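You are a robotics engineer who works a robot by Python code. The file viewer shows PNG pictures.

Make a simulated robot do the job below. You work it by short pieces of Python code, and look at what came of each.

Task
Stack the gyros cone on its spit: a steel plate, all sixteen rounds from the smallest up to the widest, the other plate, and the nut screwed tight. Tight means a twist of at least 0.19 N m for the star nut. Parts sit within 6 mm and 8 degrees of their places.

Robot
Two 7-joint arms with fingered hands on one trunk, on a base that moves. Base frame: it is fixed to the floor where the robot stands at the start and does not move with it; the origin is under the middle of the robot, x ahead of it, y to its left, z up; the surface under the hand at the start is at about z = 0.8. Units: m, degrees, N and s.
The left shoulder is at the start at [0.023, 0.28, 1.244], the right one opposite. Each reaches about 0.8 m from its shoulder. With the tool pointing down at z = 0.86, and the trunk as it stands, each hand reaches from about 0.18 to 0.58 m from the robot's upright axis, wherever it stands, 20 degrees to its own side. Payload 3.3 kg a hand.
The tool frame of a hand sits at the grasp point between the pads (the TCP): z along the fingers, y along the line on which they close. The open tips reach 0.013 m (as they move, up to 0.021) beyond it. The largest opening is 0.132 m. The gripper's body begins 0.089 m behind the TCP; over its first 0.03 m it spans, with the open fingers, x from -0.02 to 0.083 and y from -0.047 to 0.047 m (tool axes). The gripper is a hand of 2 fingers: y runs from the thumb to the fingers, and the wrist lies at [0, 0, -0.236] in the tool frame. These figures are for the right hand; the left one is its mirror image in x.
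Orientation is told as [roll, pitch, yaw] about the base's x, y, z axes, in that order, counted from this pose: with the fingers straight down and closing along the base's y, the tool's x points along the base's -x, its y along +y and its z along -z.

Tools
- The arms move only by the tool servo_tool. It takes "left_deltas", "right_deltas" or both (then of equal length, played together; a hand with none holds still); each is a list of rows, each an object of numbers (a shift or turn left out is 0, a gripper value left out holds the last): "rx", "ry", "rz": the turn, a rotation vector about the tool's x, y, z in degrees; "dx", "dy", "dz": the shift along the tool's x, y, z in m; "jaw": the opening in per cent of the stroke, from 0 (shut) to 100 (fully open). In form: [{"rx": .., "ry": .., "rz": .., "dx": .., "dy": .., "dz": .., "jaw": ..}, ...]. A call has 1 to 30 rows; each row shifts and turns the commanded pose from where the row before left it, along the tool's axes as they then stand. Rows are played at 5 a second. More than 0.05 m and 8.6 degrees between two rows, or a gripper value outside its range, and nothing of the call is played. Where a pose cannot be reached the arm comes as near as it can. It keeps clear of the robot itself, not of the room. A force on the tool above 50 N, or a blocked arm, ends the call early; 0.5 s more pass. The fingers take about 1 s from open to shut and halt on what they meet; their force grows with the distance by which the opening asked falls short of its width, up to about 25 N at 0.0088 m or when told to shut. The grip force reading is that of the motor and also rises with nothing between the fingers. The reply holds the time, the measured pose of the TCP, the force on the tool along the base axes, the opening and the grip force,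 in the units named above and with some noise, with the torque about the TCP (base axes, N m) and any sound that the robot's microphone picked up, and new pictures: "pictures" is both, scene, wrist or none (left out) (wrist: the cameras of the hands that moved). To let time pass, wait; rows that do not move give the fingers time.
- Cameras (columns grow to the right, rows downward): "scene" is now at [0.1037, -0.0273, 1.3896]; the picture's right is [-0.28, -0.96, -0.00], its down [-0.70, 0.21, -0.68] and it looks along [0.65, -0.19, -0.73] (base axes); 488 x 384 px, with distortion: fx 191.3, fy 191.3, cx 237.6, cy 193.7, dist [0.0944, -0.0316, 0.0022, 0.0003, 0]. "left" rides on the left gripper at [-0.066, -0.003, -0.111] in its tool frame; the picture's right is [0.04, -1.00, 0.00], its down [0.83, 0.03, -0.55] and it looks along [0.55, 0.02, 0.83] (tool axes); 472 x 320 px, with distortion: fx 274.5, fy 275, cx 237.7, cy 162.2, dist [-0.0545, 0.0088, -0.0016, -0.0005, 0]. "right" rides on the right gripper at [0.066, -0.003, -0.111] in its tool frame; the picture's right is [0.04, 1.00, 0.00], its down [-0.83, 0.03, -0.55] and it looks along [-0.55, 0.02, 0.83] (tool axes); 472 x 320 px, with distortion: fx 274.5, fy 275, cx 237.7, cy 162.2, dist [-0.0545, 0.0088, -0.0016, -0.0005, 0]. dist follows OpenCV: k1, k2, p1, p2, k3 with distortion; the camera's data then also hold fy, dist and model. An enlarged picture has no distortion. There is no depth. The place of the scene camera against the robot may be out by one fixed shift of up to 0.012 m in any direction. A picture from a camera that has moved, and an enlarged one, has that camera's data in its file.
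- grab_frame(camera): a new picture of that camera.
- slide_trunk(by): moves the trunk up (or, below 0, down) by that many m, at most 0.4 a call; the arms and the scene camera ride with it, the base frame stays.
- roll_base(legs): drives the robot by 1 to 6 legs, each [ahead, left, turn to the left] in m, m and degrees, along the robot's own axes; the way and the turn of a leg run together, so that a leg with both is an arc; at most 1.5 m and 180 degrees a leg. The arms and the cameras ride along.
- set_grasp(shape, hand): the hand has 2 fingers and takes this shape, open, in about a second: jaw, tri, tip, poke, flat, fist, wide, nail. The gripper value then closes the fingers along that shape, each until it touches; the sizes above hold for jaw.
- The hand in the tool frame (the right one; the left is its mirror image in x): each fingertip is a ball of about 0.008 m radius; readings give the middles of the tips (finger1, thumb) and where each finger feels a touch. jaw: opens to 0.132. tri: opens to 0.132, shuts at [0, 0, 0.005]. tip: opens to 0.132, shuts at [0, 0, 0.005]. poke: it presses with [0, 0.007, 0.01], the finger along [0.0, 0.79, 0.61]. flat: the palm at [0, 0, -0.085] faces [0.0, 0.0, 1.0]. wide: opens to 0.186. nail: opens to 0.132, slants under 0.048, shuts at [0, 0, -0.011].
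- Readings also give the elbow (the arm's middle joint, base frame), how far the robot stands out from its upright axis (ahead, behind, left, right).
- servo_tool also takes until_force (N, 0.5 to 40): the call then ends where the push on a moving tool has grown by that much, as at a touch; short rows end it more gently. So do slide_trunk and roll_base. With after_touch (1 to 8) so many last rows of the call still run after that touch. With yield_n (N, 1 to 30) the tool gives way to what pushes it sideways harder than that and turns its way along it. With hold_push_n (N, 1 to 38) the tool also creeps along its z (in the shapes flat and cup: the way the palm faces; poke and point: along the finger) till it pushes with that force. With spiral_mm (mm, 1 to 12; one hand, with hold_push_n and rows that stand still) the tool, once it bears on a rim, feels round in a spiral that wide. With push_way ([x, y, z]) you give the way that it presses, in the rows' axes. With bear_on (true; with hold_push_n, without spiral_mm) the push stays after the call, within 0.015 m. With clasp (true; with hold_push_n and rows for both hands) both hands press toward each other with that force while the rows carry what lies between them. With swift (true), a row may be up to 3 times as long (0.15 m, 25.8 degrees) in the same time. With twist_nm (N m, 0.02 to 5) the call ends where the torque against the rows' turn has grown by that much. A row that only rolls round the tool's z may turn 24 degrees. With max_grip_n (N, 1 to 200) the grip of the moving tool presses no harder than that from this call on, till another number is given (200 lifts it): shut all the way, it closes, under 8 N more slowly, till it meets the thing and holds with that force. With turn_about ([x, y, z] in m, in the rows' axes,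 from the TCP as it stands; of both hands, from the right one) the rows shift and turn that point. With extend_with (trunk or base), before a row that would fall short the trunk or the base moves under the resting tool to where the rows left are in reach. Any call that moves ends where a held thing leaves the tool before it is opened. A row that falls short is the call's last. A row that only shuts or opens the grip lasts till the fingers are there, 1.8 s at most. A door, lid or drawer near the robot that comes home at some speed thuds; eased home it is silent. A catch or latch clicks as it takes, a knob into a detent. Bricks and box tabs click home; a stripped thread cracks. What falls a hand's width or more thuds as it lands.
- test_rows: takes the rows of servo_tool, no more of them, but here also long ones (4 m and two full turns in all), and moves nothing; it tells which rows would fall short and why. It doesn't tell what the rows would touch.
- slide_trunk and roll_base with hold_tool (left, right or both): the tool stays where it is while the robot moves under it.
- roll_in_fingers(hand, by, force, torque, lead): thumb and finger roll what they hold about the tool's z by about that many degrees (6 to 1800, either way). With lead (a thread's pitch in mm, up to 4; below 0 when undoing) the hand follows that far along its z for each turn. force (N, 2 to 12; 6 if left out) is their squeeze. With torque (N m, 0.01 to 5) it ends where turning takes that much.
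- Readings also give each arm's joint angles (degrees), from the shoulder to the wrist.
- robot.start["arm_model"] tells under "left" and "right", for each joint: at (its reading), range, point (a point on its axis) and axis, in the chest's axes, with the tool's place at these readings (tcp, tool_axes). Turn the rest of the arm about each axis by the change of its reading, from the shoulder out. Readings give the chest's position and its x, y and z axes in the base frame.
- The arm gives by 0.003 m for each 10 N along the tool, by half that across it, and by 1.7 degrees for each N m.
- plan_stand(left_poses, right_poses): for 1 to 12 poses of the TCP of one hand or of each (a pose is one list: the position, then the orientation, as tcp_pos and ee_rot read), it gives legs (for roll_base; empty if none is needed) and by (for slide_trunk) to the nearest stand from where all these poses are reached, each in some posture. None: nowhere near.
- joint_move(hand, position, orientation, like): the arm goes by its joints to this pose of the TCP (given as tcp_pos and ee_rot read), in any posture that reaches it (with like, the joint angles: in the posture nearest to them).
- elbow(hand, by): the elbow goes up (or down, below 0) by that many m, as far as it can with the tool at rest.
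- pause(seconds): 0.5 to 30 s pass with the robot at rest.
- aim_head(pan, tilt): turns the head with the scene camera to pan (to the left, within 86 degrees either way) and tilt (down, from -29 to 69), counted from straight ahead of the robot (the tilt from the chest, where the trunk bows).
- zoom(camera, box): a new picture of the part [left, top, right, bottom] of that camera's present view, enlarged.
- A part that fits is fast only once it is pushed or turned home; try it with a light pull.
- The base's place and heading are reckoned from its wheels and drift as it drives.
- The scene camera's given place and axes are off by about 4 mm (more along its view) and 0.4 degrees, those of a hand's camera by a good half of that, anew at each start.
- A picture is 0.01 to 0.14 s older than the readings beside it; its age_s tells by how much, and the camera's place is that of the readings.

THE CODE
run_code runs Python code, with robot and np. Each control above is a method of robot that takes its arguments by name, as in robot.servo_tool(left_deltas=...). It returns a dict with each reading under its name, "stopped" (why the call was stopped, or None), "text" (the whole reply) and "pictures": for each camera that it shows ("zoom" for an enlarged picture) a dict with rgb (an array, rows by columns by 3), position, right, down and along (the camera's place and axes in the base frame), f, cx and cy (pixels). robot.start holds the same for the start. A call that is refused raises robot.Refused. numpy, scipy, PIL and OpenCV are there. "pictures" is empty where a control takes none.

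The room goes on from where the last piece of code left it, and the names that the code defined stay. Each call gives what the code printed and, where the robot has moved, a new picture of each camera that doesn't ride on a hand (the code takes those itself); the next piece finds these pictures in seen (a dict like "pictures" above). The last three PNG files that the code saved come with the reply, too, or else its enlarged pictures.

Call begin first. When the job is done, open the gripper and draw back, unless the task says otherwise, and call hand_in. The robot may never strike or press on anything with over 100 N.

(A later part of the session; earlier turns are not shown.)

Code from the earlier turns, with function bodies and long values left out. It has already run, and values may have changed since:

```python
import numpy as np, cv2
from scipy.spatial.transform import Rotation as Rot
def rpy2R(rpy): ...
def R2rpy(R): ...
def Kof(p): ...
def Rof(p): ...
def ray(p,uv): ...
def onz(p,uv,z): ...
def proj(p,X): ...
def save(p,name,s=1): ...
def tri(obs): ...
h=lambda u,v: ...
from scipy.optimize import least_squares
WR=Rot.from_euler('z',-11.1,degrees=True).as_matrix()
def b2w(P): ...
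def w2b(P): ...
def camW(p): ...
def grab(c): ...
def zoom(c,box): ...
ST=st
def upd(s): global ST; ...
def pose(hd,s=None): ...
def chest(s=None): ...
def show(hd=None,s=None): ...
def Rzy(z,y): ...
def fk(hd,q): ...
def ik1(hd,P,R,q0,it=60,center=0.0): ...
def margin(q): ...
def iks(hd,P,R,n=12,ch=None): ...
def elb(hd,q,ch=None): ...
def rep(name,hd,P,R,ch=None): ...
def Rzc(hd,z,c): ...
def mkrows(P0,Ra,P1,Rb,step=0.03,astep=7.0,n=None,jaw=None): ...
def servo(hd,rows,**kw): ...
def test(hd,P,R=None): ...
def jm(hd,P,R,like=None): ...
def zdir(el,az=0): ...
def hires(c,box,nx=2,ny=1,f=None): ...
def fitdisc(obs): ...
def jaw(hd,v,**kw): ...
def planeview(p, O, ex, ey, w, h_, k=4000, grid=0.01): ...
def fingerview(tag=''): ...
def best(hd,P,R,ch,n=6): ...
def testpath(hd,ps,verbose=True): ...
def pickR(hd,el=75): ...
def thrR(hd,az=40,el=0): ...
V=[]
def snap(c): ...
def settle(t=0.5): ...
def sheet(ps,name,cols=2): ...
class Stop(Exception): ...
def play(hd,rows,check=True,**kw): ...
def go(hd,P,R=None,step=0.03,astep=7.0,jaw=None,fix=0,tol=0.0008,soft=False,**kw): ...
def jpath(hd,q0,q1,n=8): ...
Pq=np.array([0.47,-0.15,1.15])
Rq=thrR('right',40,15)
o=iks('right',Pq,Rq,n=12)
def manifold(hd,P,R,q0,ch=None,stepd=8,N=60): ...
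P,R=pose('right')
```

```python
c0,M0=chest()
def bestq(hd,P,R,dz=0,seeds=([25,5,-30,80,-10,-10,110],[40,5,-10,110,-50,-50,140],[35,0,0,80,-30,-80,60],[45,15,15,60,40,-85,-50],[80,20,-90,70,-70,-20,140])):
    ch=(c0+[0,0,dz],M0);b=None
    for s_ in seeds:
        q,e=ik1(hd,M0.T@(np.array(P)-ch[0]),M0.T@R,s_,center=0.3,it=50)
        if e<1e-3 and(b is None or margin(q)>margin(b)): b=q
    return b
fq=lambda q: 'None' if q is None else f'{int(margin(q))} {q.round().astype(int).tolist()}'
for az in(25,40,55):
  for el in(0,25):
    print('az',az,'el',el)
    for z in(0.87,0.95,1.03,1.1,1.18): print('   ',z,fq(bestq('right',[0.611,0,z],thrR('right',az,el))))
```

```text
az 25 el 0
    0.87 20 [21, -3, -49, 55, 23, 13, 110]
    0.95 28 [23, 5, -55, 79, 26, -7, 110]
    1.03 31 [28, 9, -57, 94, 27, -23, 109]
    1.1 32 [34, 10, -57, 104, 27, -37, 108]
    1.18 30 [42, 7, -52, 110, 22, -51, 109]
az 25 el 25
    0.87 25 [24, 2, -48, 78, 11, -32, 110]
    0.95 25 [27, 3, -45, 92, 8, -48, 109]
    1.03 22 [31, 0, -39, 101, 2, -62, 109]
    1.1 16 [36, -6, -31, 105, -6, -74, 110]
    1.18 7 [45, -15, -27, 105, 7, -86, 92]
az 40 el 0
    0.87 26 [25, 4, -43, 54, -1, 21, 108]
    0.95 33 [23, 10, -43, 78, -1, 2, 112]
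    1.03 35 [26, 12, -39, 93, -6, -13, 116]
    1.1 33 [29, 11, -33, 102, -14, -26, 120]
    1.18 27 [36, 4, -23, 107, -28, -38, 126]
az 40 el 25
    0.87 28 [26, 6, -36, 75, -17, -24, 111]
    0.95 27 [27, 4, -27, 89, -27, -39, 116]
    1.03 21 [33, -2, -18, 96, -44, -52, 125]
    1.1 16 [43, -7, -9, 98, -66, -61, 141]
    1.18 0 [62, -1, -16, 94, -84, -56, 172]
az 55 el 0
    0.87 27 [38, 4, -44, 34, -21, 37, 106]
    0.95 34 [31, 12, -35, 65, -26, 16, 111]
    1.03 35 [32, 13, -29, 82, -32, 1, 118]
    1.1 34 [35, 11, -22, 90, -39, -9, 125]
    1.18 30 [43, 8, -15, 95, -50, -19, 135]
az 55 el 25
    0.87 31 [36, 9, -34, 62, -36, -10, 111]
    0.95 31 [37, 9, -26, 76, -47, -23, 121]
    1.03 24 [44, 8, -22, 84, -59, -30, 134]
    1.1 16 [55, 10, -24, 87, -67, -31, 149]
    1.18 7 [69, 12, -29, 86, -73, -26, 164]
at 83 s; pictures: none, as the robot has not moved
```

```python
def trunk(by,**kw):
    s=upd(robot.slide_trunk(by=float(by),**kw))
    if s['stopped']: print('trunk:',s['stopped'])
    return s
trunk(0.1);print(chest(),ST['trunk travel left (down, up)']);show()
n0=len(V)
for P,R in [([0.58,-0.04,1.22],thrR('right',40,10)),([0.53,-0.09,1.20],thrR('right',35,5)),([0.52,-0.09,1.05],thrR('right',45,15)),([0.45,-0.06,0.98],thrR('right',50,30))]:
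    try:
        go('right',P,R);settle();snap('right');show('right')
    except Stop as e: print(e);break
sheet(V[n0:],'a.png')
```

```text
(array([0.0642, 0.0029, 1.3428]), array([[ 1.    , -0.0006,  0.0066],
       [ 0.0006,  1.    ,  0.001 ],
       [-0.0066, -0.001 ,  1.    ]])) [-0.625, 0.136]
left P [0.4793 0.402  1.2502] z [ 0.259 -0.    -0.966] y [-0. -1. -0.] F [ 0.4 -0.7  0. ] T [ 0.01  0.04 -0.03] w 0.1321 g 0.0 q [144, 50, -124, 98, -84, 23, 43]
right P [ 0.5616 -0.0518  1.3198] z [ 0.762  0.642 -0.082] y [ 0.644 -0.765 -0.002] F [0.5 0.7 0.2] T [0.   0.   0.03] w 0.132 g 0.0 q [44, 14, -15, 124, -62, -46, 166]
right P [ 0.5804 -0.04    1.2208] z [ 0.753  0.635 -0.174] y [ 0.644 -0.765 -0.002] F [ 0.8  0.2 -0.2] T [ 0.01 -0.01  0.01] w 0.132 g 0.1 q [30, 11, -18, 116, -45, -44, 140]
right P [ 0.5276 -0.0871  1.1975] z [ 0.822  0.563 -0.091] y [ 0.565 -0.825 -0.002] F [-0.9  1.   0.2] T [ 0.01 -0.01  0.04] w 0.132 g 0.1 q [10, 13, -13, 131, -32, -41, 127]
right P [ 0.5186 -0.0931  1.0561] z [ 0.684  0.683 -0.255] y [ 0.707 -0.707  0.003] F [-0.2  0.1 -0.2] T [-0.01  0.01  0.01] w 0.132 g 0.1 q [4, 20, -14, 112, -37, -20, 120]
right P [ 0.4487 -0.0609  0.9794] z [ 0.555  0.665 -0.5  ] y [ 0.768 -0.64   0.001] F [-0.5 -0.3  0.1] T [ 0.02 -0.02  0.02] w 0.132 g 0.0 q [0, 20, -22, 115, -40, -34, 119]
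at 93 s; pictures: scene, a.png
```

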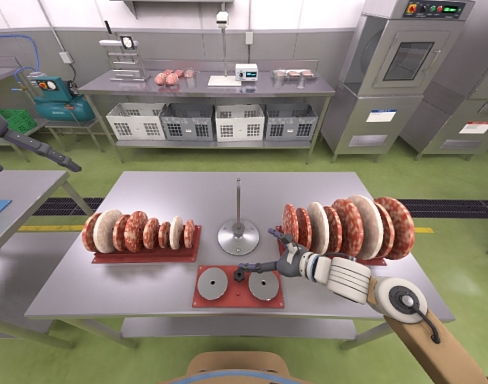

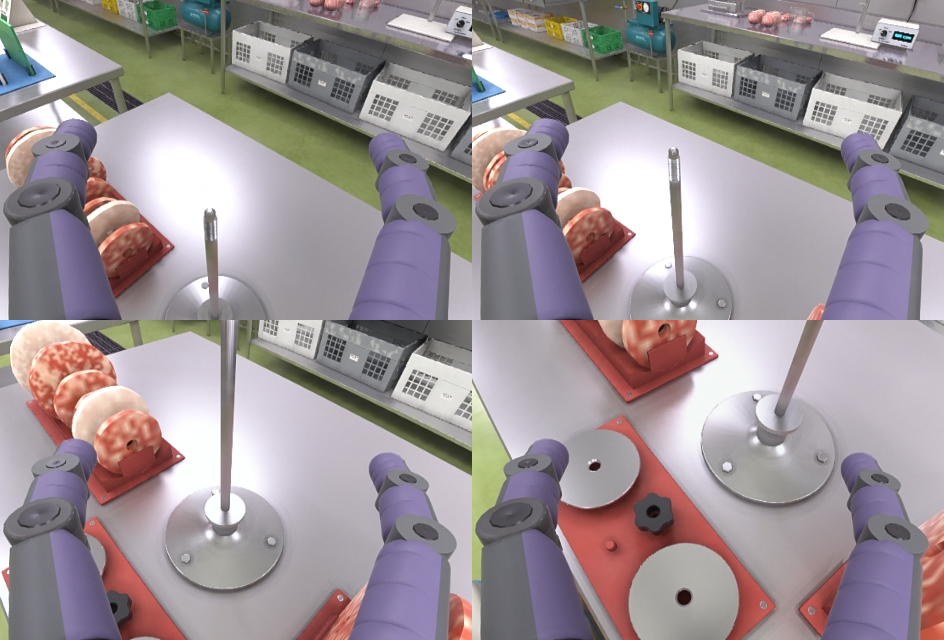

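```python
R3=hires('right',[60,60,330,320],2,2);save(R3,'a.png')
go('right',[0.44,-0.05,0.95],thrR('right',55,20));settle();snap('right');show('right')
R4=hires('right',[20,0,320,300],2,2);save(R4,'b.png')
save(grab('scene'),'c.png',2)
```

```text
right P [ 0.441  -0.0486  0.9473] z [ 0.539  0.767 -0.349] y [ 0.818 -0.575 -0.002] F [-0.2  0.3  0.6] T [ 0.01  0.   -0.04] w 0.132 g 0.0 q [-3, 19, -22, 102, -35, -12, 105]
at 94 s; pictures: scene, a.png, b.png, c.png
```

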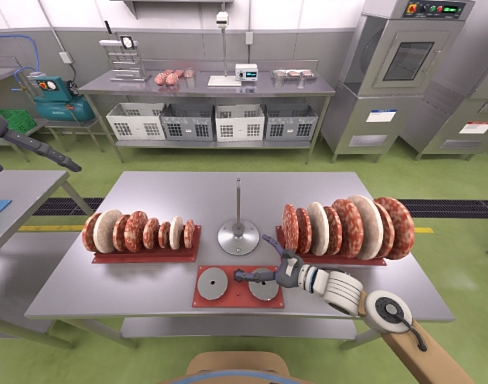

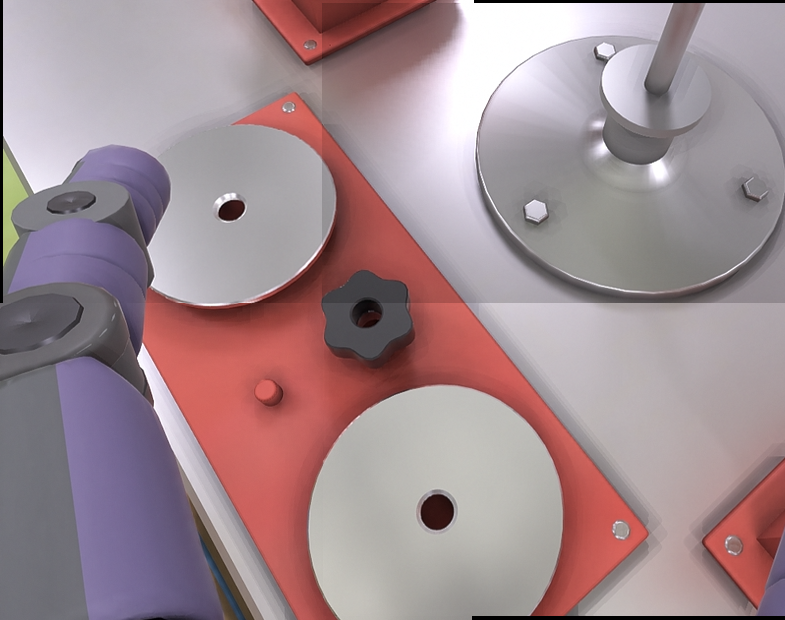

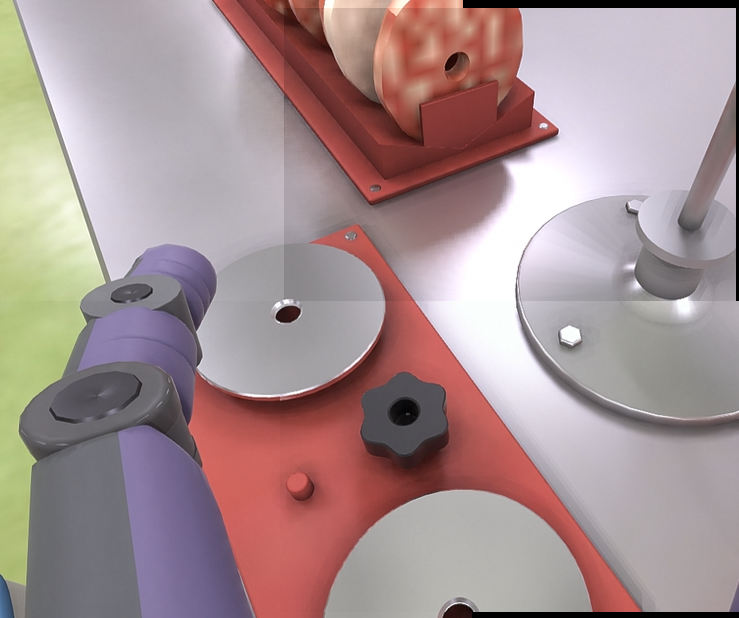

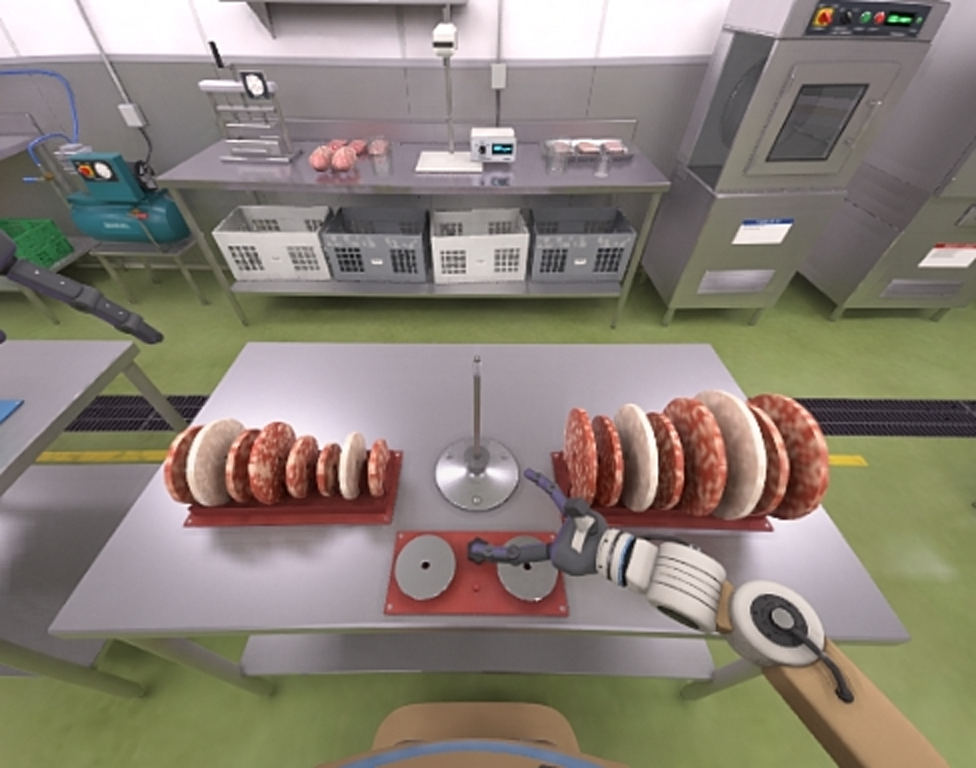

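```python
go('right',[0.50,-0.09,1.08],thrR('right',45,10));go('right',[0.57,-0.16,1.22],thrR('right',35,0));show('right')
Pq=np.array([0.58,0.2,1.22]);Rq=thrR('left',30,0)
q=bestq('left',Pq,Rq,dz=0.1);print(fq(q));jpath('left',ST['left_joint angles'],q)
```

```text
right P [ 0.5678 -0.1591  1.221 ] z [ 0.822  0.569 -0.003] y [ 0.569 -0.822  0.001] F [ 0.1  0.8 -1.2] T [-0.04  0.03  0.01] w 0.132 g 0.0 q [14, 24, -5, 123, -35, -24, 136]
22 [14, 15, 8, 121, -47, -26, 131]
0.0 [0.477 0.403 1.251] [ 0.26 -0.   -0.97] wrist [0.42 0.4  1.48] elb [0.22 0.49 1.5 ]
0.14 [0.51  0.293 1.215] [ 0.3  -0.14 -0.95] wrist [0.44 0.33 1.44] elb [0.27 0.47 1.47]
0.29 [0.509 0.17  1.19 ] [ 0.28 -0.38 -0.88] wrist [0.44 0.26 1.4 ] elb [0.31 0.45 1.41]
0.43 [0.488 0.063 1.196] [ 0.24 -0.65 -0.73] wrist [0.43 0.22 1.37] elb [0.34 0.43 1.35]
0.57 [ 0.477 -0.001  1.236] [ 0.24 -0.85 -0.47] wrist [0.42 0.2  1.35] elb [0.33 0.41 1.27]
0.71 [ 0.499 -0.001  1.28 ] [ 0.36 -0.92 -0.17] wrist [0.41 0.22 1.32] elb [0.31 0.39 1.19]
0.86 [0.548 0.07  1.287] [ 0.61 -0.8   0.02] wrist [0.4  0.26 1.28] elb [0.25 0.38 1.12]
1.0 [0.581 0.201 1.227] [ 0.87 -0.5   0.01] wrist [0.38 0.32 1.22] elb [0.17 0.36 1.08]
at 98 s; pictures: scene
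```

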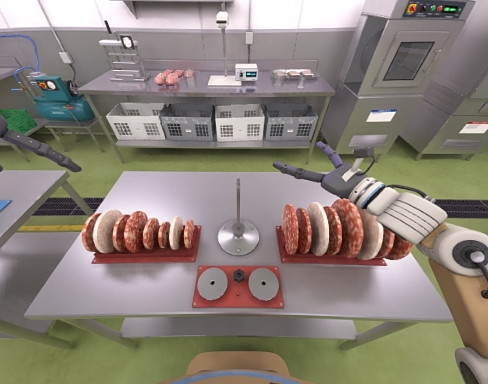

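```python
PARK={'right':(np.array([0.62,-0.36,1.24]),thrR('right',15,0)),'left':(np.array([0.62,0.36,1.24]),thrR('left',15,0))}
go('right',*PARK['right']);show('right')
go('left',[0.47,0.25,1.2]);settle();n0=len(V);snap('left')
go('left',[0.48,0.42,1.26])
jm('left',[0.6,0.28,1.24],thrR('left',25,0),like=[14,20,0,121,-35,-26,131]);show('left')
for P,R in [([0.52,0.15,1.20],thrR('left',35,0)),([0.58,0.04,1.21],thrR('left',40,10)),([0.53,0.09,1.19],thrR('left',35,5)),([0.52,0.09,1.05],thrR('left',45,15)),([0.45,0.06,0.98],thrR('left',50,30))]:
    try:
        go('left',P,R);settle();snap('left');show('left')
    except Stop as e: print(e);break
sheet(V[n0:],'a.png')
```

```text
right P [ 0.6218 -0.3642  1.2421] z [0.966 0.259 0.001] y [ 0.259 -0.966 -0.001] F [ 0.4  1.2 -0.2] T [0.02 0.05 0.01] w 0.132 g 0.1 q [13, 36, 12, 112, -34, -19, 140]
code27:6: UserWarning: Gimbal lock detected. Setting third angle to zero since it is not possible to uniquely determine all angles.
  jm('left',[0.6,0.28,1.24],thrR('left',25,0),like=[14,20,0,121,-35,-26,131]);show('left')
left P [0.6001 0.2802 1.2394] z [ 0.906 -0.423 -0.006] y [ 0.423  0.906 -0.004] F [ 0.1  0.7 -0.5] T [ 0.03 -0.01  0.01] w 0.1321 g 0.0 q [25, 63, -34, 119, 1, -17, 155]
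left P [0.5192 0.1486 1.2005] z [ 0.819 -0.574  0.002] y [0.574 0.819 0.005] F [ 0.4 -0.4  0.2] T [-0.03 -0.01  0.  ] w 0.1321 g 0.0 q [17, 50, -41, 132, 6, -24, 135]
left P [0.5807 0.0404 1.2099] z [ 0.757 -0.631 -0.17 ] y [0.64  0.768 0.002] F [-0.4  0.2  0. ] T [-0.01 -0.02  0.03] w 0.1321 g 0.1 q [44, 30, -49, 116, -18, -38, 150]
left P [0.5295 0.0902 1.1904] z [ 0.817 -0.57  -0.091] y [0.572 0.82  0.003] F [-0.2 -0.5 -0.5] T [-0.02  0.02 -0.02] w 0.1321 g 0.0 q [25, 38, -47, 129, 2, -38, 132]
left P [0.5203 0.0911 1.0513] z [ 0.68  -0.688 -0.255] y [ 0.71   0.704 -0.004] F [-0.6 -0.4 -0.2] T [-0.02  0.04  0.  ] w 0.1321 g 0.1 q [22, 41, -52, 112, -5, -16, 134]
left P [0.4493 0.0584 0.9806] z [ 0.558 -0.665 -0.497] y [0.766 0.643 0.001] F [ 0.6  0.3 -0.3] T [-0.03 -0.02  0.01] w 0.1321 g 0.2 q [21, 39, -59, 116, -12, -30, 134]
at 120 s; pictures: scene, a.png
```

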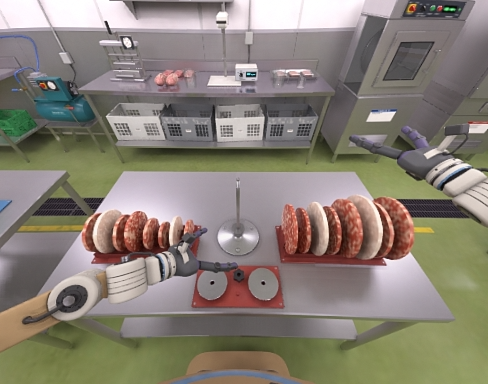

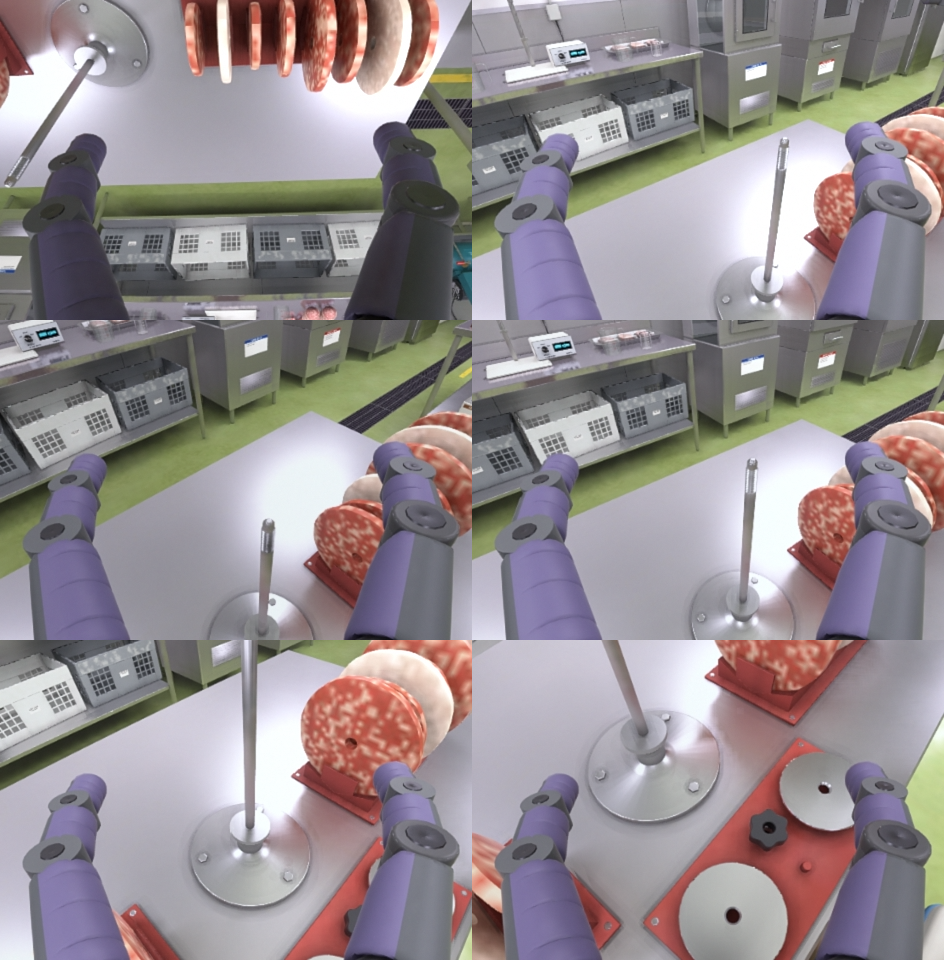

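```python
import warnings;warnings.filterwarnings('ignore')
n0=len(V)
for P,R in [([0.46,0.06,1.0],Rzc('left',zdir(45,-10),[0,-0.6,1])),([0.50,0.12,1.02],pickR('left',60)),([0.53,0.2,1.02],pickR('left',70)),([0.53,0.33,1.03],pickR('left',70)),([0.53,0.45,1.04],pickR('left',70))]:
    try:
        go('left',P,R);settle();snap('left');show('left')
    except Stop as e: print(e);break
snap('scene')
sheet(V[n0:],'a.png')
```

```text
left P [0.461  0.0607 0.9985] z [ 0.695 -0.123 -0.708] y [0.56  0.711 0.425] F [0.5 0.8 0.3] T [ 0.   -0.02  0.05] w 0.1321 g 0.1 q [39, 20, -77, 118, -4, -90, 128]
left P [0.5008 0.1167 1.0195] z [ 0.497  0.002 -0.868] y [0.868 0.001 0.497] F [1.  0.5 0.7] T [0.05 0.01 0.02] w 0.1321 g 0.1 q [22, 0, -31, 112, -16, -105, 46]
left P [0.5305 0.2003 1.0203] z [ 0.344  0.002 -0.939] y [ 0.939 -0.004  0.344] F [0.2 0.  0.4] T [ 0.01  0.   -0.02] w 0.1321 g 0.0 q [25, -5, -8, 104, -13, -110, 21]
left P [0.5297 0.3305 1.0281] z [ 0.344  0.001 -0.939] y [0.939 0.003 0.344] F [-0.4  0.2  0. ] T [0.01 0.   0.02] w 0.1321 g 0.1 q [27, -4, 17, 106, -16, -112, -2]
left P [0.5294 0.4502 1.0402] z [ 0.344 -0.    -0.939] y [0.939 0.004 0.344] F [-0.5  0.2  0.2] T [-0.01  0.02 -0.02] w 0.1321 g 0.1 q [35, 3, 35, 98, -15, -112, -20]
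at 130 s; pictures: scene, a.png
```

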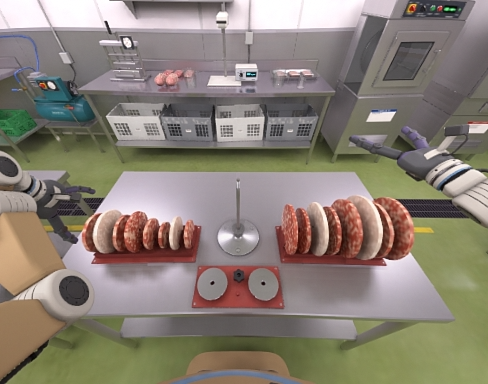

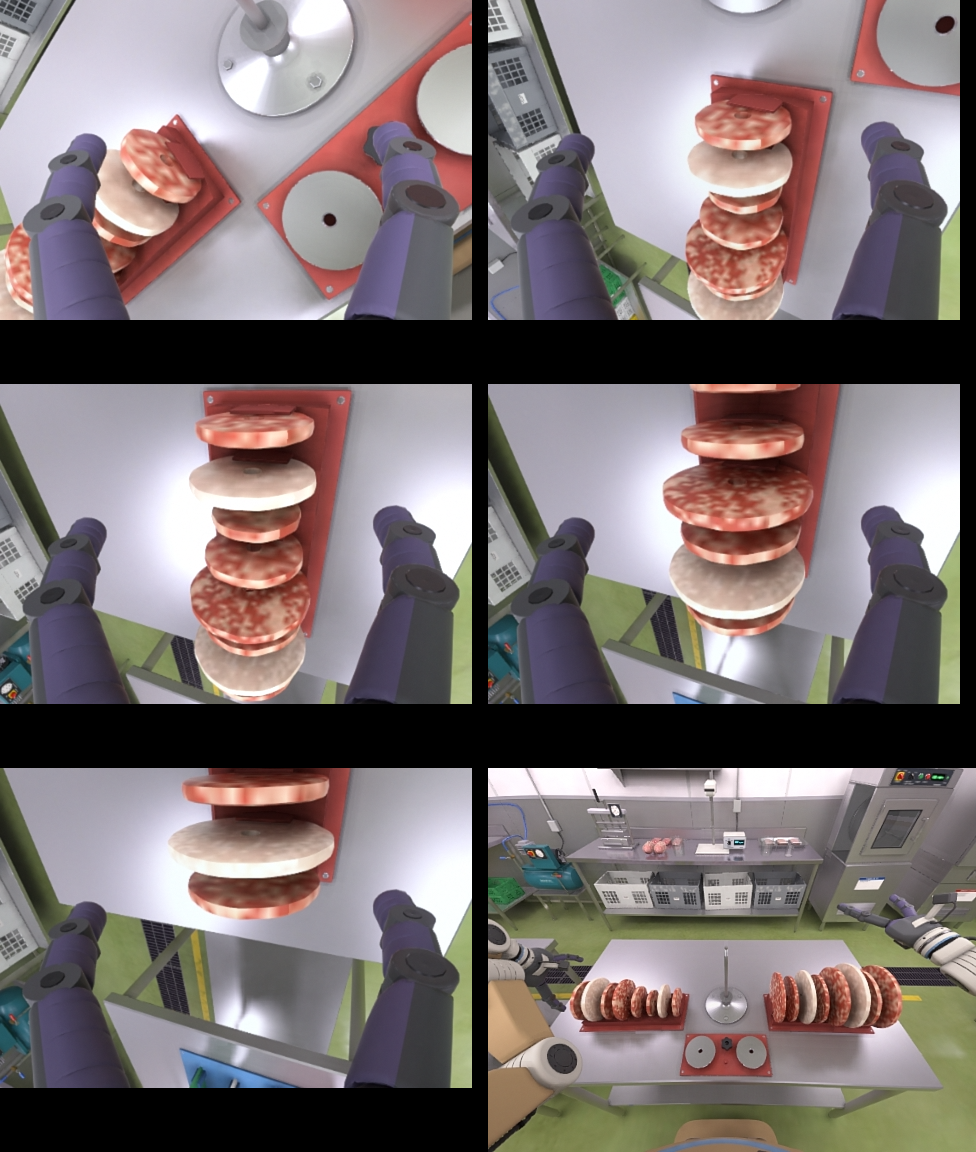

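```python
from scipy import ndimage as ndi
LM={'tFL':[0.356,0.136,0.806],'tFR':[0.356,-0.136,0.806],'tBL':[0.468,0.136,0.806],'tBR':[0.468,-0.136,0.806],
 'lFi':[0.50,0.168,0.806],'lBi':[0.625,0.168,0.806],'lFo':[0.50,0.523,0.806],'rFi':[0.50,-0.168,0.806],'rBi':[0.625,-0.168,0.806],'rFo':[0.50,-0.523,0.806]}
def blobs(p,k=4):
    im=cv2.resize(p['rgb'],None,fx=k,fy=k,interpolation=cv2.INTER_CUBIC).astype(float)
    red=(im[...,0]-im[...,1])/(im.sum(2)+30);lab,n=ndi.label(red<0.15);out=[]
    for i,sl in enumerate(ndi.find_objects(lab)):
        m=lab[sl]==i+1;a=m.sum()/k/k
        if 1.5<a<160 and max(m.shape)<2.2*min(m.shape) and red[sl][m].min()<0.10:
            y,x=ndi.center_of_mass(ndi.binary_fill_holes(m));out.append([(x+sl[1].start+.5)/k-.5,(y+sl[0].start+.5)/k-.5,a])
    return np.array(out).reshape(-1,3)
OBS=[]
for i,p in enumerate(V):
    if p['cam']=='scene': continue
    b=blobs(p)
    for nm,X in LM.items():
        if (np.array(X)-p['position'])@p['along']<0.05 or not len(b): continue
        uv=proj(p,[X])[0];d=np.linalg.norm(b[:,:2]-uv,axis=1);j=d.argmin()
        if d[j]<9: OBS.append((i,nm,b[j,:2]))
print(len(OBS))
def corr(p,x):
    q=dict(p);M=Rof(p);q['position']=p['position']+M@x[:3];M=M@Rot.from_rotvec(x[3:6]).as_matrix();q['right'],q['down'],q['along']=M.T;return q
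def BA(OBS,LM,cams=('left','right')):
    names=sorted({o[1] for o in OBS});x0=np.r_[np.zeros(6*len(cams)),np.array([LM[n] for n in names]).ravel()];nc=6*len(cams)
    def f(x):
        X=dict(zip(names,x[nc:].reshape(-1,3)));cs={i:corr(V[i],x[6*cams.index(V[i]['cam']):][:6]) for i in {o[0] for o in OBS}}
        r=[(proj(cs[i],[X[n]])[0]-uv)/0.4*274/V[i]['f'] for i,n,uv in OBS]
        return np.r_[np.ravel(r),x[:nc]/np.tile([.002]*3+[.004]*3,len(cams)),(x[nc:]-x0[nc:])/0.05]
    so=least_squares(f,x0,loss='soft_l1',x_scale=1e-3)
    res=so.fun[:2*len(OBS)].reshape(-1,2)*0.4
    return {c:so.x[6*k:6*k+6] for k,c in enumerate(cams)},dict(zip(names,so.x[nc:].reshape(-1,3))),res
CAL,X,res=BA(OBS,LM);print(CAL);print(X);print(np.median(np.linalg.norm(res,axis=1)))
print([(o[0],o[1],r.round(1).tolist()) for o,r in zip(OBS,res)])
```

```text
37
{'left': array([-0.0007, -0.0003,  0.0029, -0.0015,  0.0008,  0.0031]), 'right': array([ 0.0014,  0.0003,  0.0037, -0.0004,  0.0024, -0.0035])}
{'lBi': array([0.6403, 0.165 , 0.8079]), 'lFi': array([0.5006, 0.1677, 0.8046]), 'lFo': array([0.5028, 0.5209, 0.8052]), 'rBi': array([ 0.6409, -0.173 ,  0.8026]), 'rFi': array([ 0.4984, -0.1722,  0.8036]), 'tBL': array([0.4673, 0.135 , 0.8048]), 'tBR': array([ 0.4658, -0.1389,  0.8015]), 'tFL': array([0.356 , 0.1357, 0.8059]), 'tFR': array([ 0.3545, -0.1365,  0.8069])}
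0.3082649517928396
[(0, 'tBL', [0.1, 0.1]), (0, 'tBR', [-0.3, 0.3]), (0, 'lFi', [0.0, 0.0]), (0, 'rFi', [-0.4, 0.3]), (0, 'rBi', [0.1, -0.1]), (1, 'tBL', [0.0, 0.2]), (1, 'tBR', [0.4, -0.4]), (1, 'lFi', [-0.2, -0.3]), (1, 'rFi', [0.1, 0.0]), (2, 'rFi', [0.1, -0.8]), (2, 'rBi', [0.0, -0.0]), (4, 'rFi', [0.2, 0.2]), (6, 'lBi', [0.4, 0.6]), (7, 'lBi', [-0.1, -0.2]), (8, 'lBi', [-0.2, -0.1]), (9, 'tBL', [0.1, -0.1]), (9, 'lFi', [0.1, -0.1]), (9, 'rBi', [0.4, -0.1]), (10, 'tBL', [-0.6, -0.1]), (10, 'tBR', [-0.1, 0.1]), (10, 'lFi', [-0.9, 0.0]), (10, 'rFi', [-0.1, 0.0]), (11, 'tBL', [1.1, 1.1]), (14, 'rBi', [0.1, 0.5]), (16, 'tFR', [-0.0, 0.0]), (16, 'rFi', [-0.2, 0.7]), (17, 'tBL', [0.2, -0.2]), (17, 'tBR', [-0.2, -0.7]), (17, 'lFi', [0.0, -0.1]), (17, 'rFi', [0.2, -1.4]), (18, 'tFL', [-0.0, 0.0]), (18, 'tBL', [-0.1, -0.0]), (18, 'lFi', [-0.0, 0.1]), (19, 'tBL', [0.2, 0.7]), (19, 'lFi', [-0.0, 0.7]), (20, 'lFi', [-0.4, -0.4]), (22, 'lFo', [0.0, 0.0])]
at 130 s; pictures: none, as the robot has not moved
```

```python
LM.update({k:v.tolist() for k,v in X.items()})
def cc(p): return corr(p,CAL[p['cam']]) if p.get('cam') in CAL else p
def crops(X,idx,r=16,k=6,cols=5,name='a.png'):
    ims=[];info={}
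    for i in idx:
        p=cc(V[i]);
        if (np.array(X)-p['position'])@p['along']<0.05: continue
        uv=proj(p,[X])[0];H,W=p['rgb'].shape[:2]
        if not(2<uv[0]<W-2 and 2<uv[1]<H-2): continue
        M=np.array([[k,0,r*k-k*uv[0]],[0,k,r*k-k*uv[1]]]);im=cv2.warpAffine(p['rgb'],M,(2*r*k,2*r*k),flags=cv2.INTER_CUBIC)
        cv2.drawMarker(im,(r*k,r*k),(0,255,0),cv2.MARKER_CROSS,14,1);cv2.putText(im,str(i),(3,14),0,0.5,(255,0,0),1);ims.append(im);info[i]=(uv,len(ims)-1)
    sheet(ims,name,cols);return dict(info=info,r=r,k=k,cols=cols)
def uncrop(C,i,xy):
    uv,n=C['info'][i];s=2*C['r']*C['k'];return uv+(np.array(xy)-[n%C['cols']*s+s/2,n//C['cols']*s+s/2])/C['k']
tip=tri([(cc(V[5]),(162,120)),(cc(V[7]),(209,211)),(cc(V[13]),(311,141)),(cc(V[14]),(268,202)),(cc(V[0]),(284,253))]);print(tip)
C=crops(tip[0],range(len(V)))
```

```text
(array([ 0.6003, -0.0021,  1.1152]), array([0.0006, 0.0006, 0.0013, 0.0017, 0.0008]))
at 130 s; pictures: a.png
```

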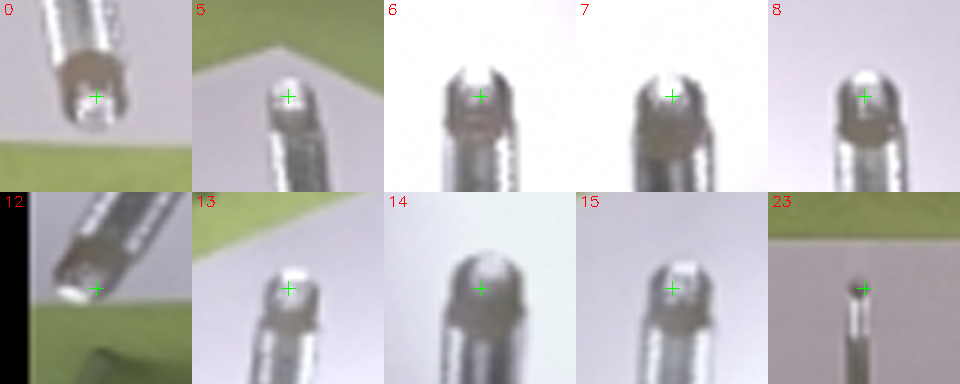

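```python
LM['tip']=tip[0].tolist()
for i,xy in {0:(94,100),5:(291,100),6:(478,100),7:(670,103),8:(866,100),12:(80,277),13:(292,294),14:(486,287),15:(680,290)}.items(): OBS.append((i,'tip',uncrop(C,i,xy)))
CAL,X,res=BA(OBS,LM);print(CAL);print(X);print([(o[0],o[1],r.round(1).tolist()) for o,r in zip(OBS,res) if np.abs(r).max()>0.7])
R3['cam']=R4['cam']='right';a3,a4=cc(R3),cc(R4)
pl=tri([(a3,(230,207)),(a4,(286,311)),(cc(V[18]),(329,219))]);pr=tri([(a3,(436,510)),(cc(V[17]),(352,147)),(cc(V[1]),(206,2))]);nt=tri([(a3,(366,313)),(a4,(403,410)),(cc(V[17]),(297,186))]);co=tri([(a3,(656,86)),(a4,(689,222)),(cc(V[17]),(171,92))])
print(pl,pr,nt,co)
Cp=crops(pl[0],range(len(V)-1),name='a.png');Cn=crops(nt[0],range(len(V)-1),r=24,k=4,name='b.png');Cc=crops(co[0],range(len(V)-1),r=24,k=4,name='c.png')
```

```text
{'left': array([-0.0014,  0.0003,  0.0031,  0.0002,  0.0043,  0.0011]), 'right': array([ 0.0013,  0.0004,  0.0035, -0.0002,  0.0021, -0.004 ])}
{'lBi': array([0.6401, 0.165 , 0.8079]), 'lFi': array([0.5003, 0.1674, 0.8049]), 'lFo': array([0.5025, 0.5206, 0.8051]), 'rBi': array([ 0.6396, -0.1729,  0.8048]), 'rFi': array([ 0.498 , -0.1721,  0.8046]), 'tBL': array([0.467 , 0.1346, 0.8053]), 'tBR': array([ 0.4655, -0.1389,  0.8023]), 'tFL': array([0.3558, 0.1353, 0.8058]), 'tFR': array([ 0.3539, -0.137 ,  0.8075]), 'tip': array([ 0.5994, -0.0028,  1.1151])}
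[(2, 'rFi', [0.2, -0.8]), (10, 'lFi', [-0.7, 0.2]), (11, 'tBL', [1.1, 1.1]), (16, 'rFi', [-0.4, 0.8]), (17, 'tBR', [-0.2, -0.7]), (17, 'rFi', [0.3, -1.5]), (0, 'tip', [-0.2, -1.5]), (12, 'tip', [0.5, 0.8]), (13, 'tip', [0.1, -0.7])]
(array([0.411 , 0.0839, 0.8227]), array([0.0013, 0.0015, 0.0004])) (array([ 0.4097, -0.0861,  0.8196]), array([0.0006, 0.0003, 0.0008])) (array([ 0.432 , -0.0042,  0.8316]), array([0.0015, 0.0014, 0.0001])) (array([ 0.6013, -0.0023,  0.8576]), array([0.0014, 0.0017, 0.0018]))
at 130 s; pictures: a.png, b.png, c.png
```

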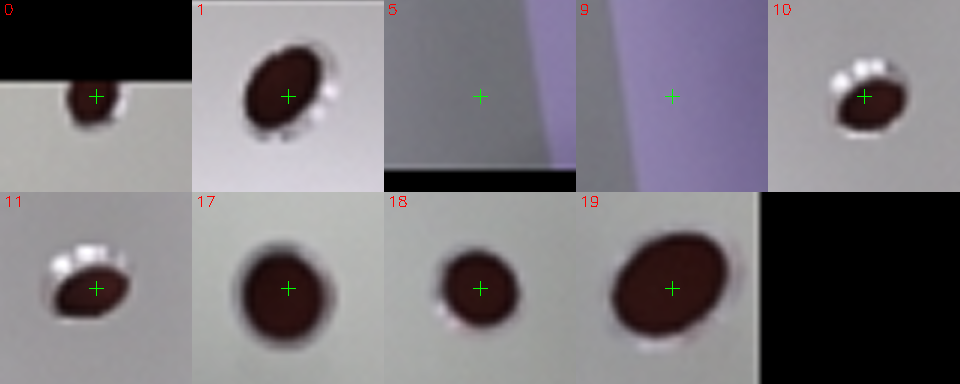

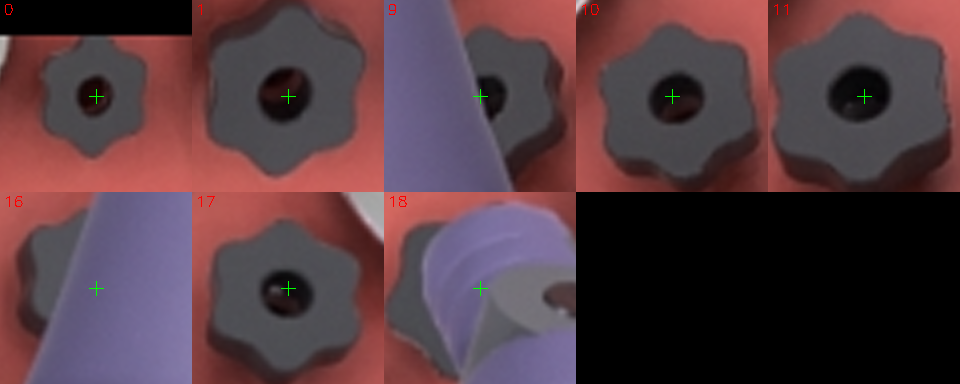

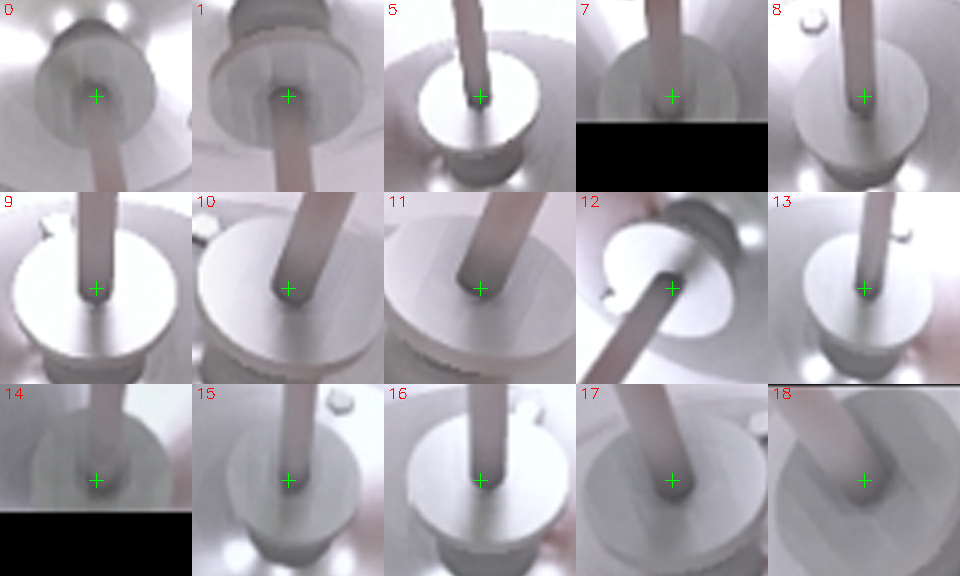

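```python
SP=np.array([0.600,-0.0025]);TIPZ=1.119
ims=[planeview(cc(V[i]),np.array([0.411,0.084,0.821]),[0,-1,0],[-1,0,0],(-0.07,0.07),(-0.07,0.07),k=3000) for i in(17,18)]+[planeview(a3,np.array([0.41,-0.086,0.821]),[0,-1,0],[-1,0,0],(-0.07,0.07),(-0.07,0.07),k=3000),planeview(a4,np.array([0.411,0.084,0.821]),[0,-1,0],[-1,0,0],(-0.07,0.07),(-0.07,0.07),k=3000)]
sheet(ims,'a.png')
ims=[planeview(p,np.array([0.57,y,0.85]),[1,0,0],[0,0,-1],(-0.08,0.08),(-0.09,0.06),k=3000) for p,y in((a4,0.178),(cc(V[9]),0.178),(cc(V[16]),-0.183))]
ims.append(planeview(cc(V[16]),np.array([0.57,-0.187,0.9]),[1,0,0],[0,0,-1],(-0.12,0.12),(-0.12,0.1),k=2000))
sheet(ims,'b.png')
```

```text
at 130 s; pictures: a.png, b.png
```

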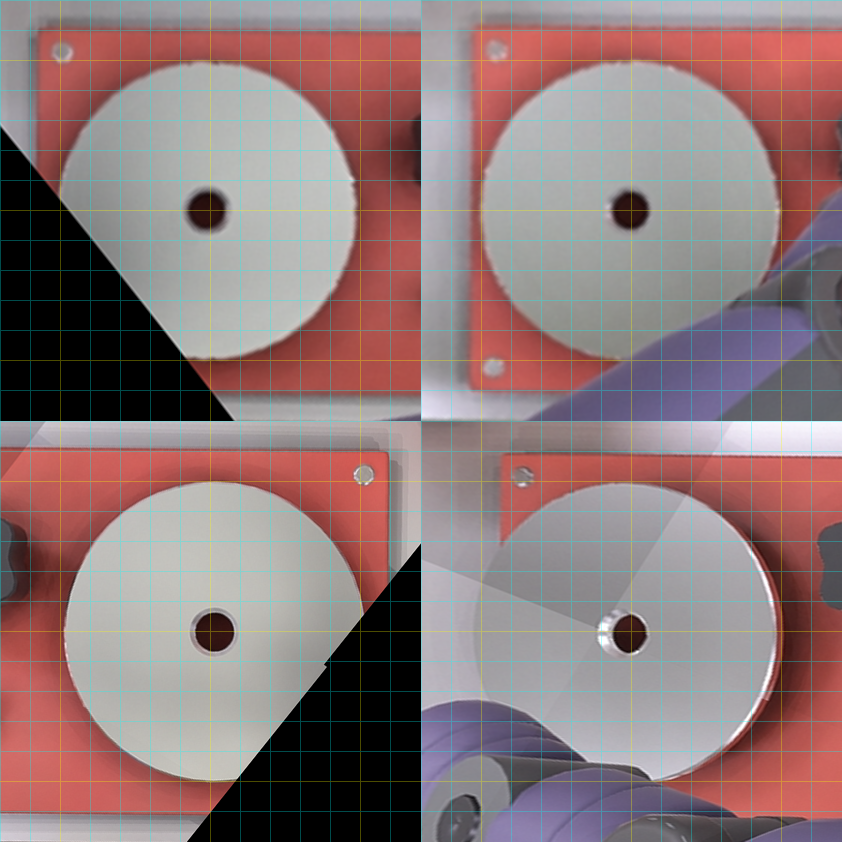

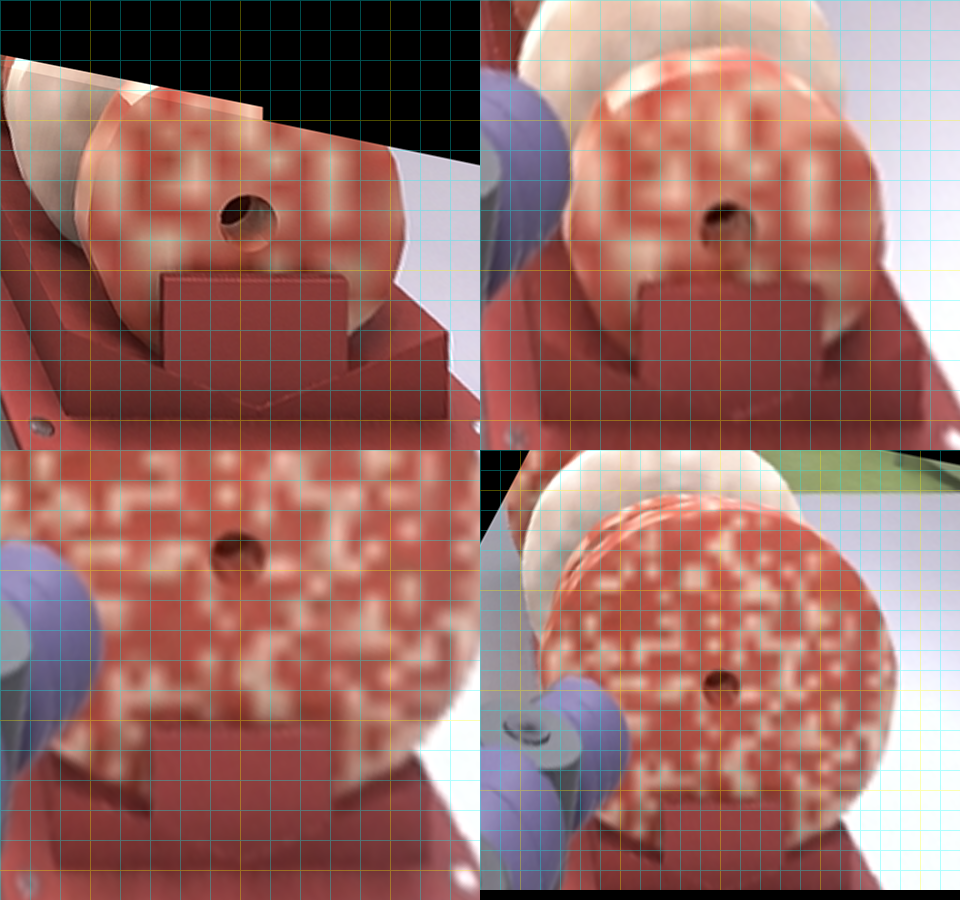

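```python
def grab(c):
    p=camW(robot.grab_frame(camera=c)['pictures'][c]);return corr(p,CAL[c]) if c in CAL else p
def zoom(c,box):
    p=camW(robot.zoom(camera=c,box=[int(b) for b in box])['pictures']['zoom']);return corr(p,CAL[c]) if c in CAL else p
def Fm(hd,t=0.8):
    s=settle(t);return WR.T@np.array(s[hd+'_mean force'])
def touch(hd): return {k:v for k,v in ST.items() if k.startswith(hd) and('touch' in k or 'tips' in k)}
go('left',[0.53,0.2,1.03],pickR('left',70));go('left',[0.50,0.12,1.02],pickR('left',60));go('left',[0.46,0.06,1.0],Rzc('left',zdir(45,-10),[0,-0.6,1]))
Rp=thrR('left',45,28);PL=np.array([0.411,0.0845,0.819])
go('left',[0.42,0.08,0.96],Rp);trunk(-0.05);show()
go('left',PL+[0,0,0.05],Rp,fix=2);settle();show('left')
p=grab('left');save(p,'a.png',2)
save(planeview(p,np.array([0.411,0.0845,0.821]),[0,-1,0],[-1,0,0],(-0.07,0.07),(-0.07,0.07),k=4000),'b.png')
```

```text
left P [0.4189 0.078  0.9086] z [ 0.624 -0.625 -0.468] y [ 0.707  0.708 -0.003] F [ 0.3  0.1 -0.2] T [ 0.01  0.01 -0.03] w 0.1321 g 0.2 q [12, 42, -64, 118, 5, -29, 123]
right P [ 0.6215 -0.362   1.1892] z [0.966 0.257 0.003] y [ 0.257 -0.966 -0.002] F [-0.5 -0.1  0. ] T [ 0.   -0.02  0.03] w 0.132 g 0.0 q [15, 31, 17, 111, -40, -21, 137]
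left P [0.409  0.0851 0.8673] z [ 0.624 -0.626 -0.468] y [ 0.706  0.708 -0.004] F [ 0.7 -0.2 -0.1] T [ 0.01  0.01 -0.01] w 0.1321 g 0.1 q [9, 41, -64, 111, 9, -21, 120]
at 141 s; pictures: scene, a.png, b.png
```

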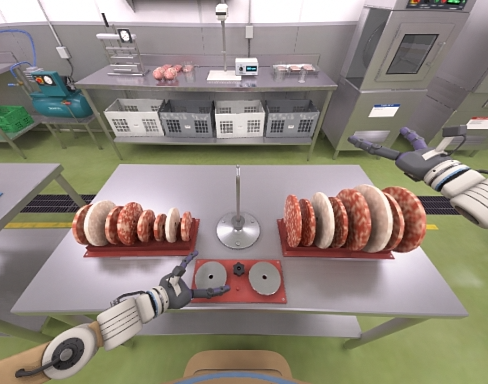

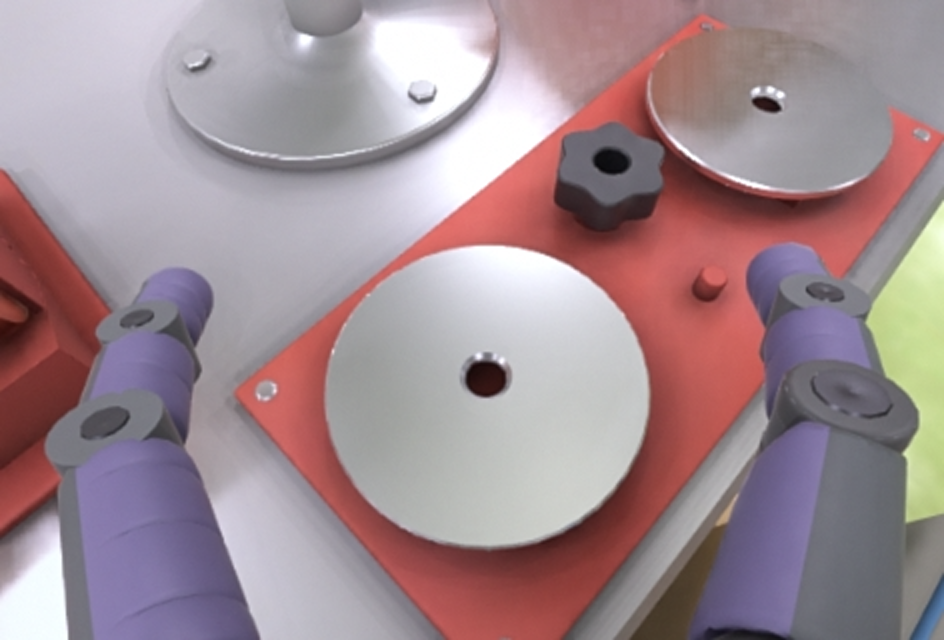

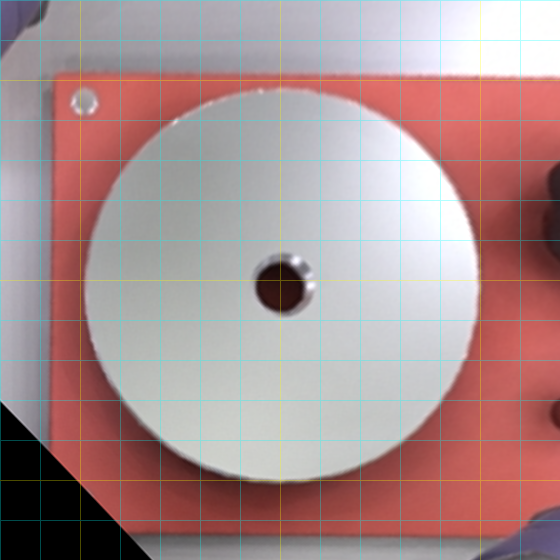

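```python
def trim(hd,P,R=None,n=4,tol=0.0007,gain=0.8,verbose=False,**kw):
    for k in range(n):
        P1,R1=pose(hd);R_=R1 if R is None else R
        if verbose: print('  err',(P1-P)*1000)
        if np.linalg.norm(P1-P)<tol and np.degrees(Rot.from_matrix(R1.T@R_).magnitude())<0.6: break
        servo(hd,mkrows(P1,R1,P1+gain*(np.array(P)-P1),R_,0.01,3)+[{}],**kw)
    return pose(hd)[0]-P
T=np.array([0.4088,0.0857,0.8193])
go('left',T+[0,0,0.012],Rp,step=0.01,jaw=90,until_force=6);show('left')
print(trim('left',T,Rp,verbose=True));show('left');print(touch('left'))
p=grab('left');save(p,'a.png',2)
s=grab('scene');uv=proj(s,[T])[0];save(zoom('scene',[uv[0]-40,uv[1]-30,uv[0]+40,uv[1]+30]),'b.png',1.5)
```

```text
left P [0.4107 0.0858 0.8314] z [ 0.629 -0.62  -0.469] y [0.704 0.71  0.006] F [-0.8 -0.1  0. ] T [-0.01 -0.    0.02] w 0.1175 g 0.0 q [7, 38, -65, 102, 10, -14, 118]
  err [ 1.8704  0.0676 12.1   ]
  err [-2.9746 -0.1696  2.6   ]
  err [ 0.3811  0.3868 -0.5   ]
  err [1.5586 0.6178 0.1   ]
[-0.001  -0.0003  0.0004]
left P [0.4078 0.0854 0.8197] z [ 0.626 -0.623 -0.469] y [ 0.704  0.71  -0.003] F [-0.1  0.6  0. ] T [ 0.02  0.02 -0.01] w 0.1175 g 0.1 q [7, 36, -65, 99, 10, -12, 118]
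{'left_fingertips': [[0.0005, 0.0672, 0.0054], [-0.0003, -0.0677, 0.0049]]}
at 145 s; pictures: scene, a.png, b.png
```

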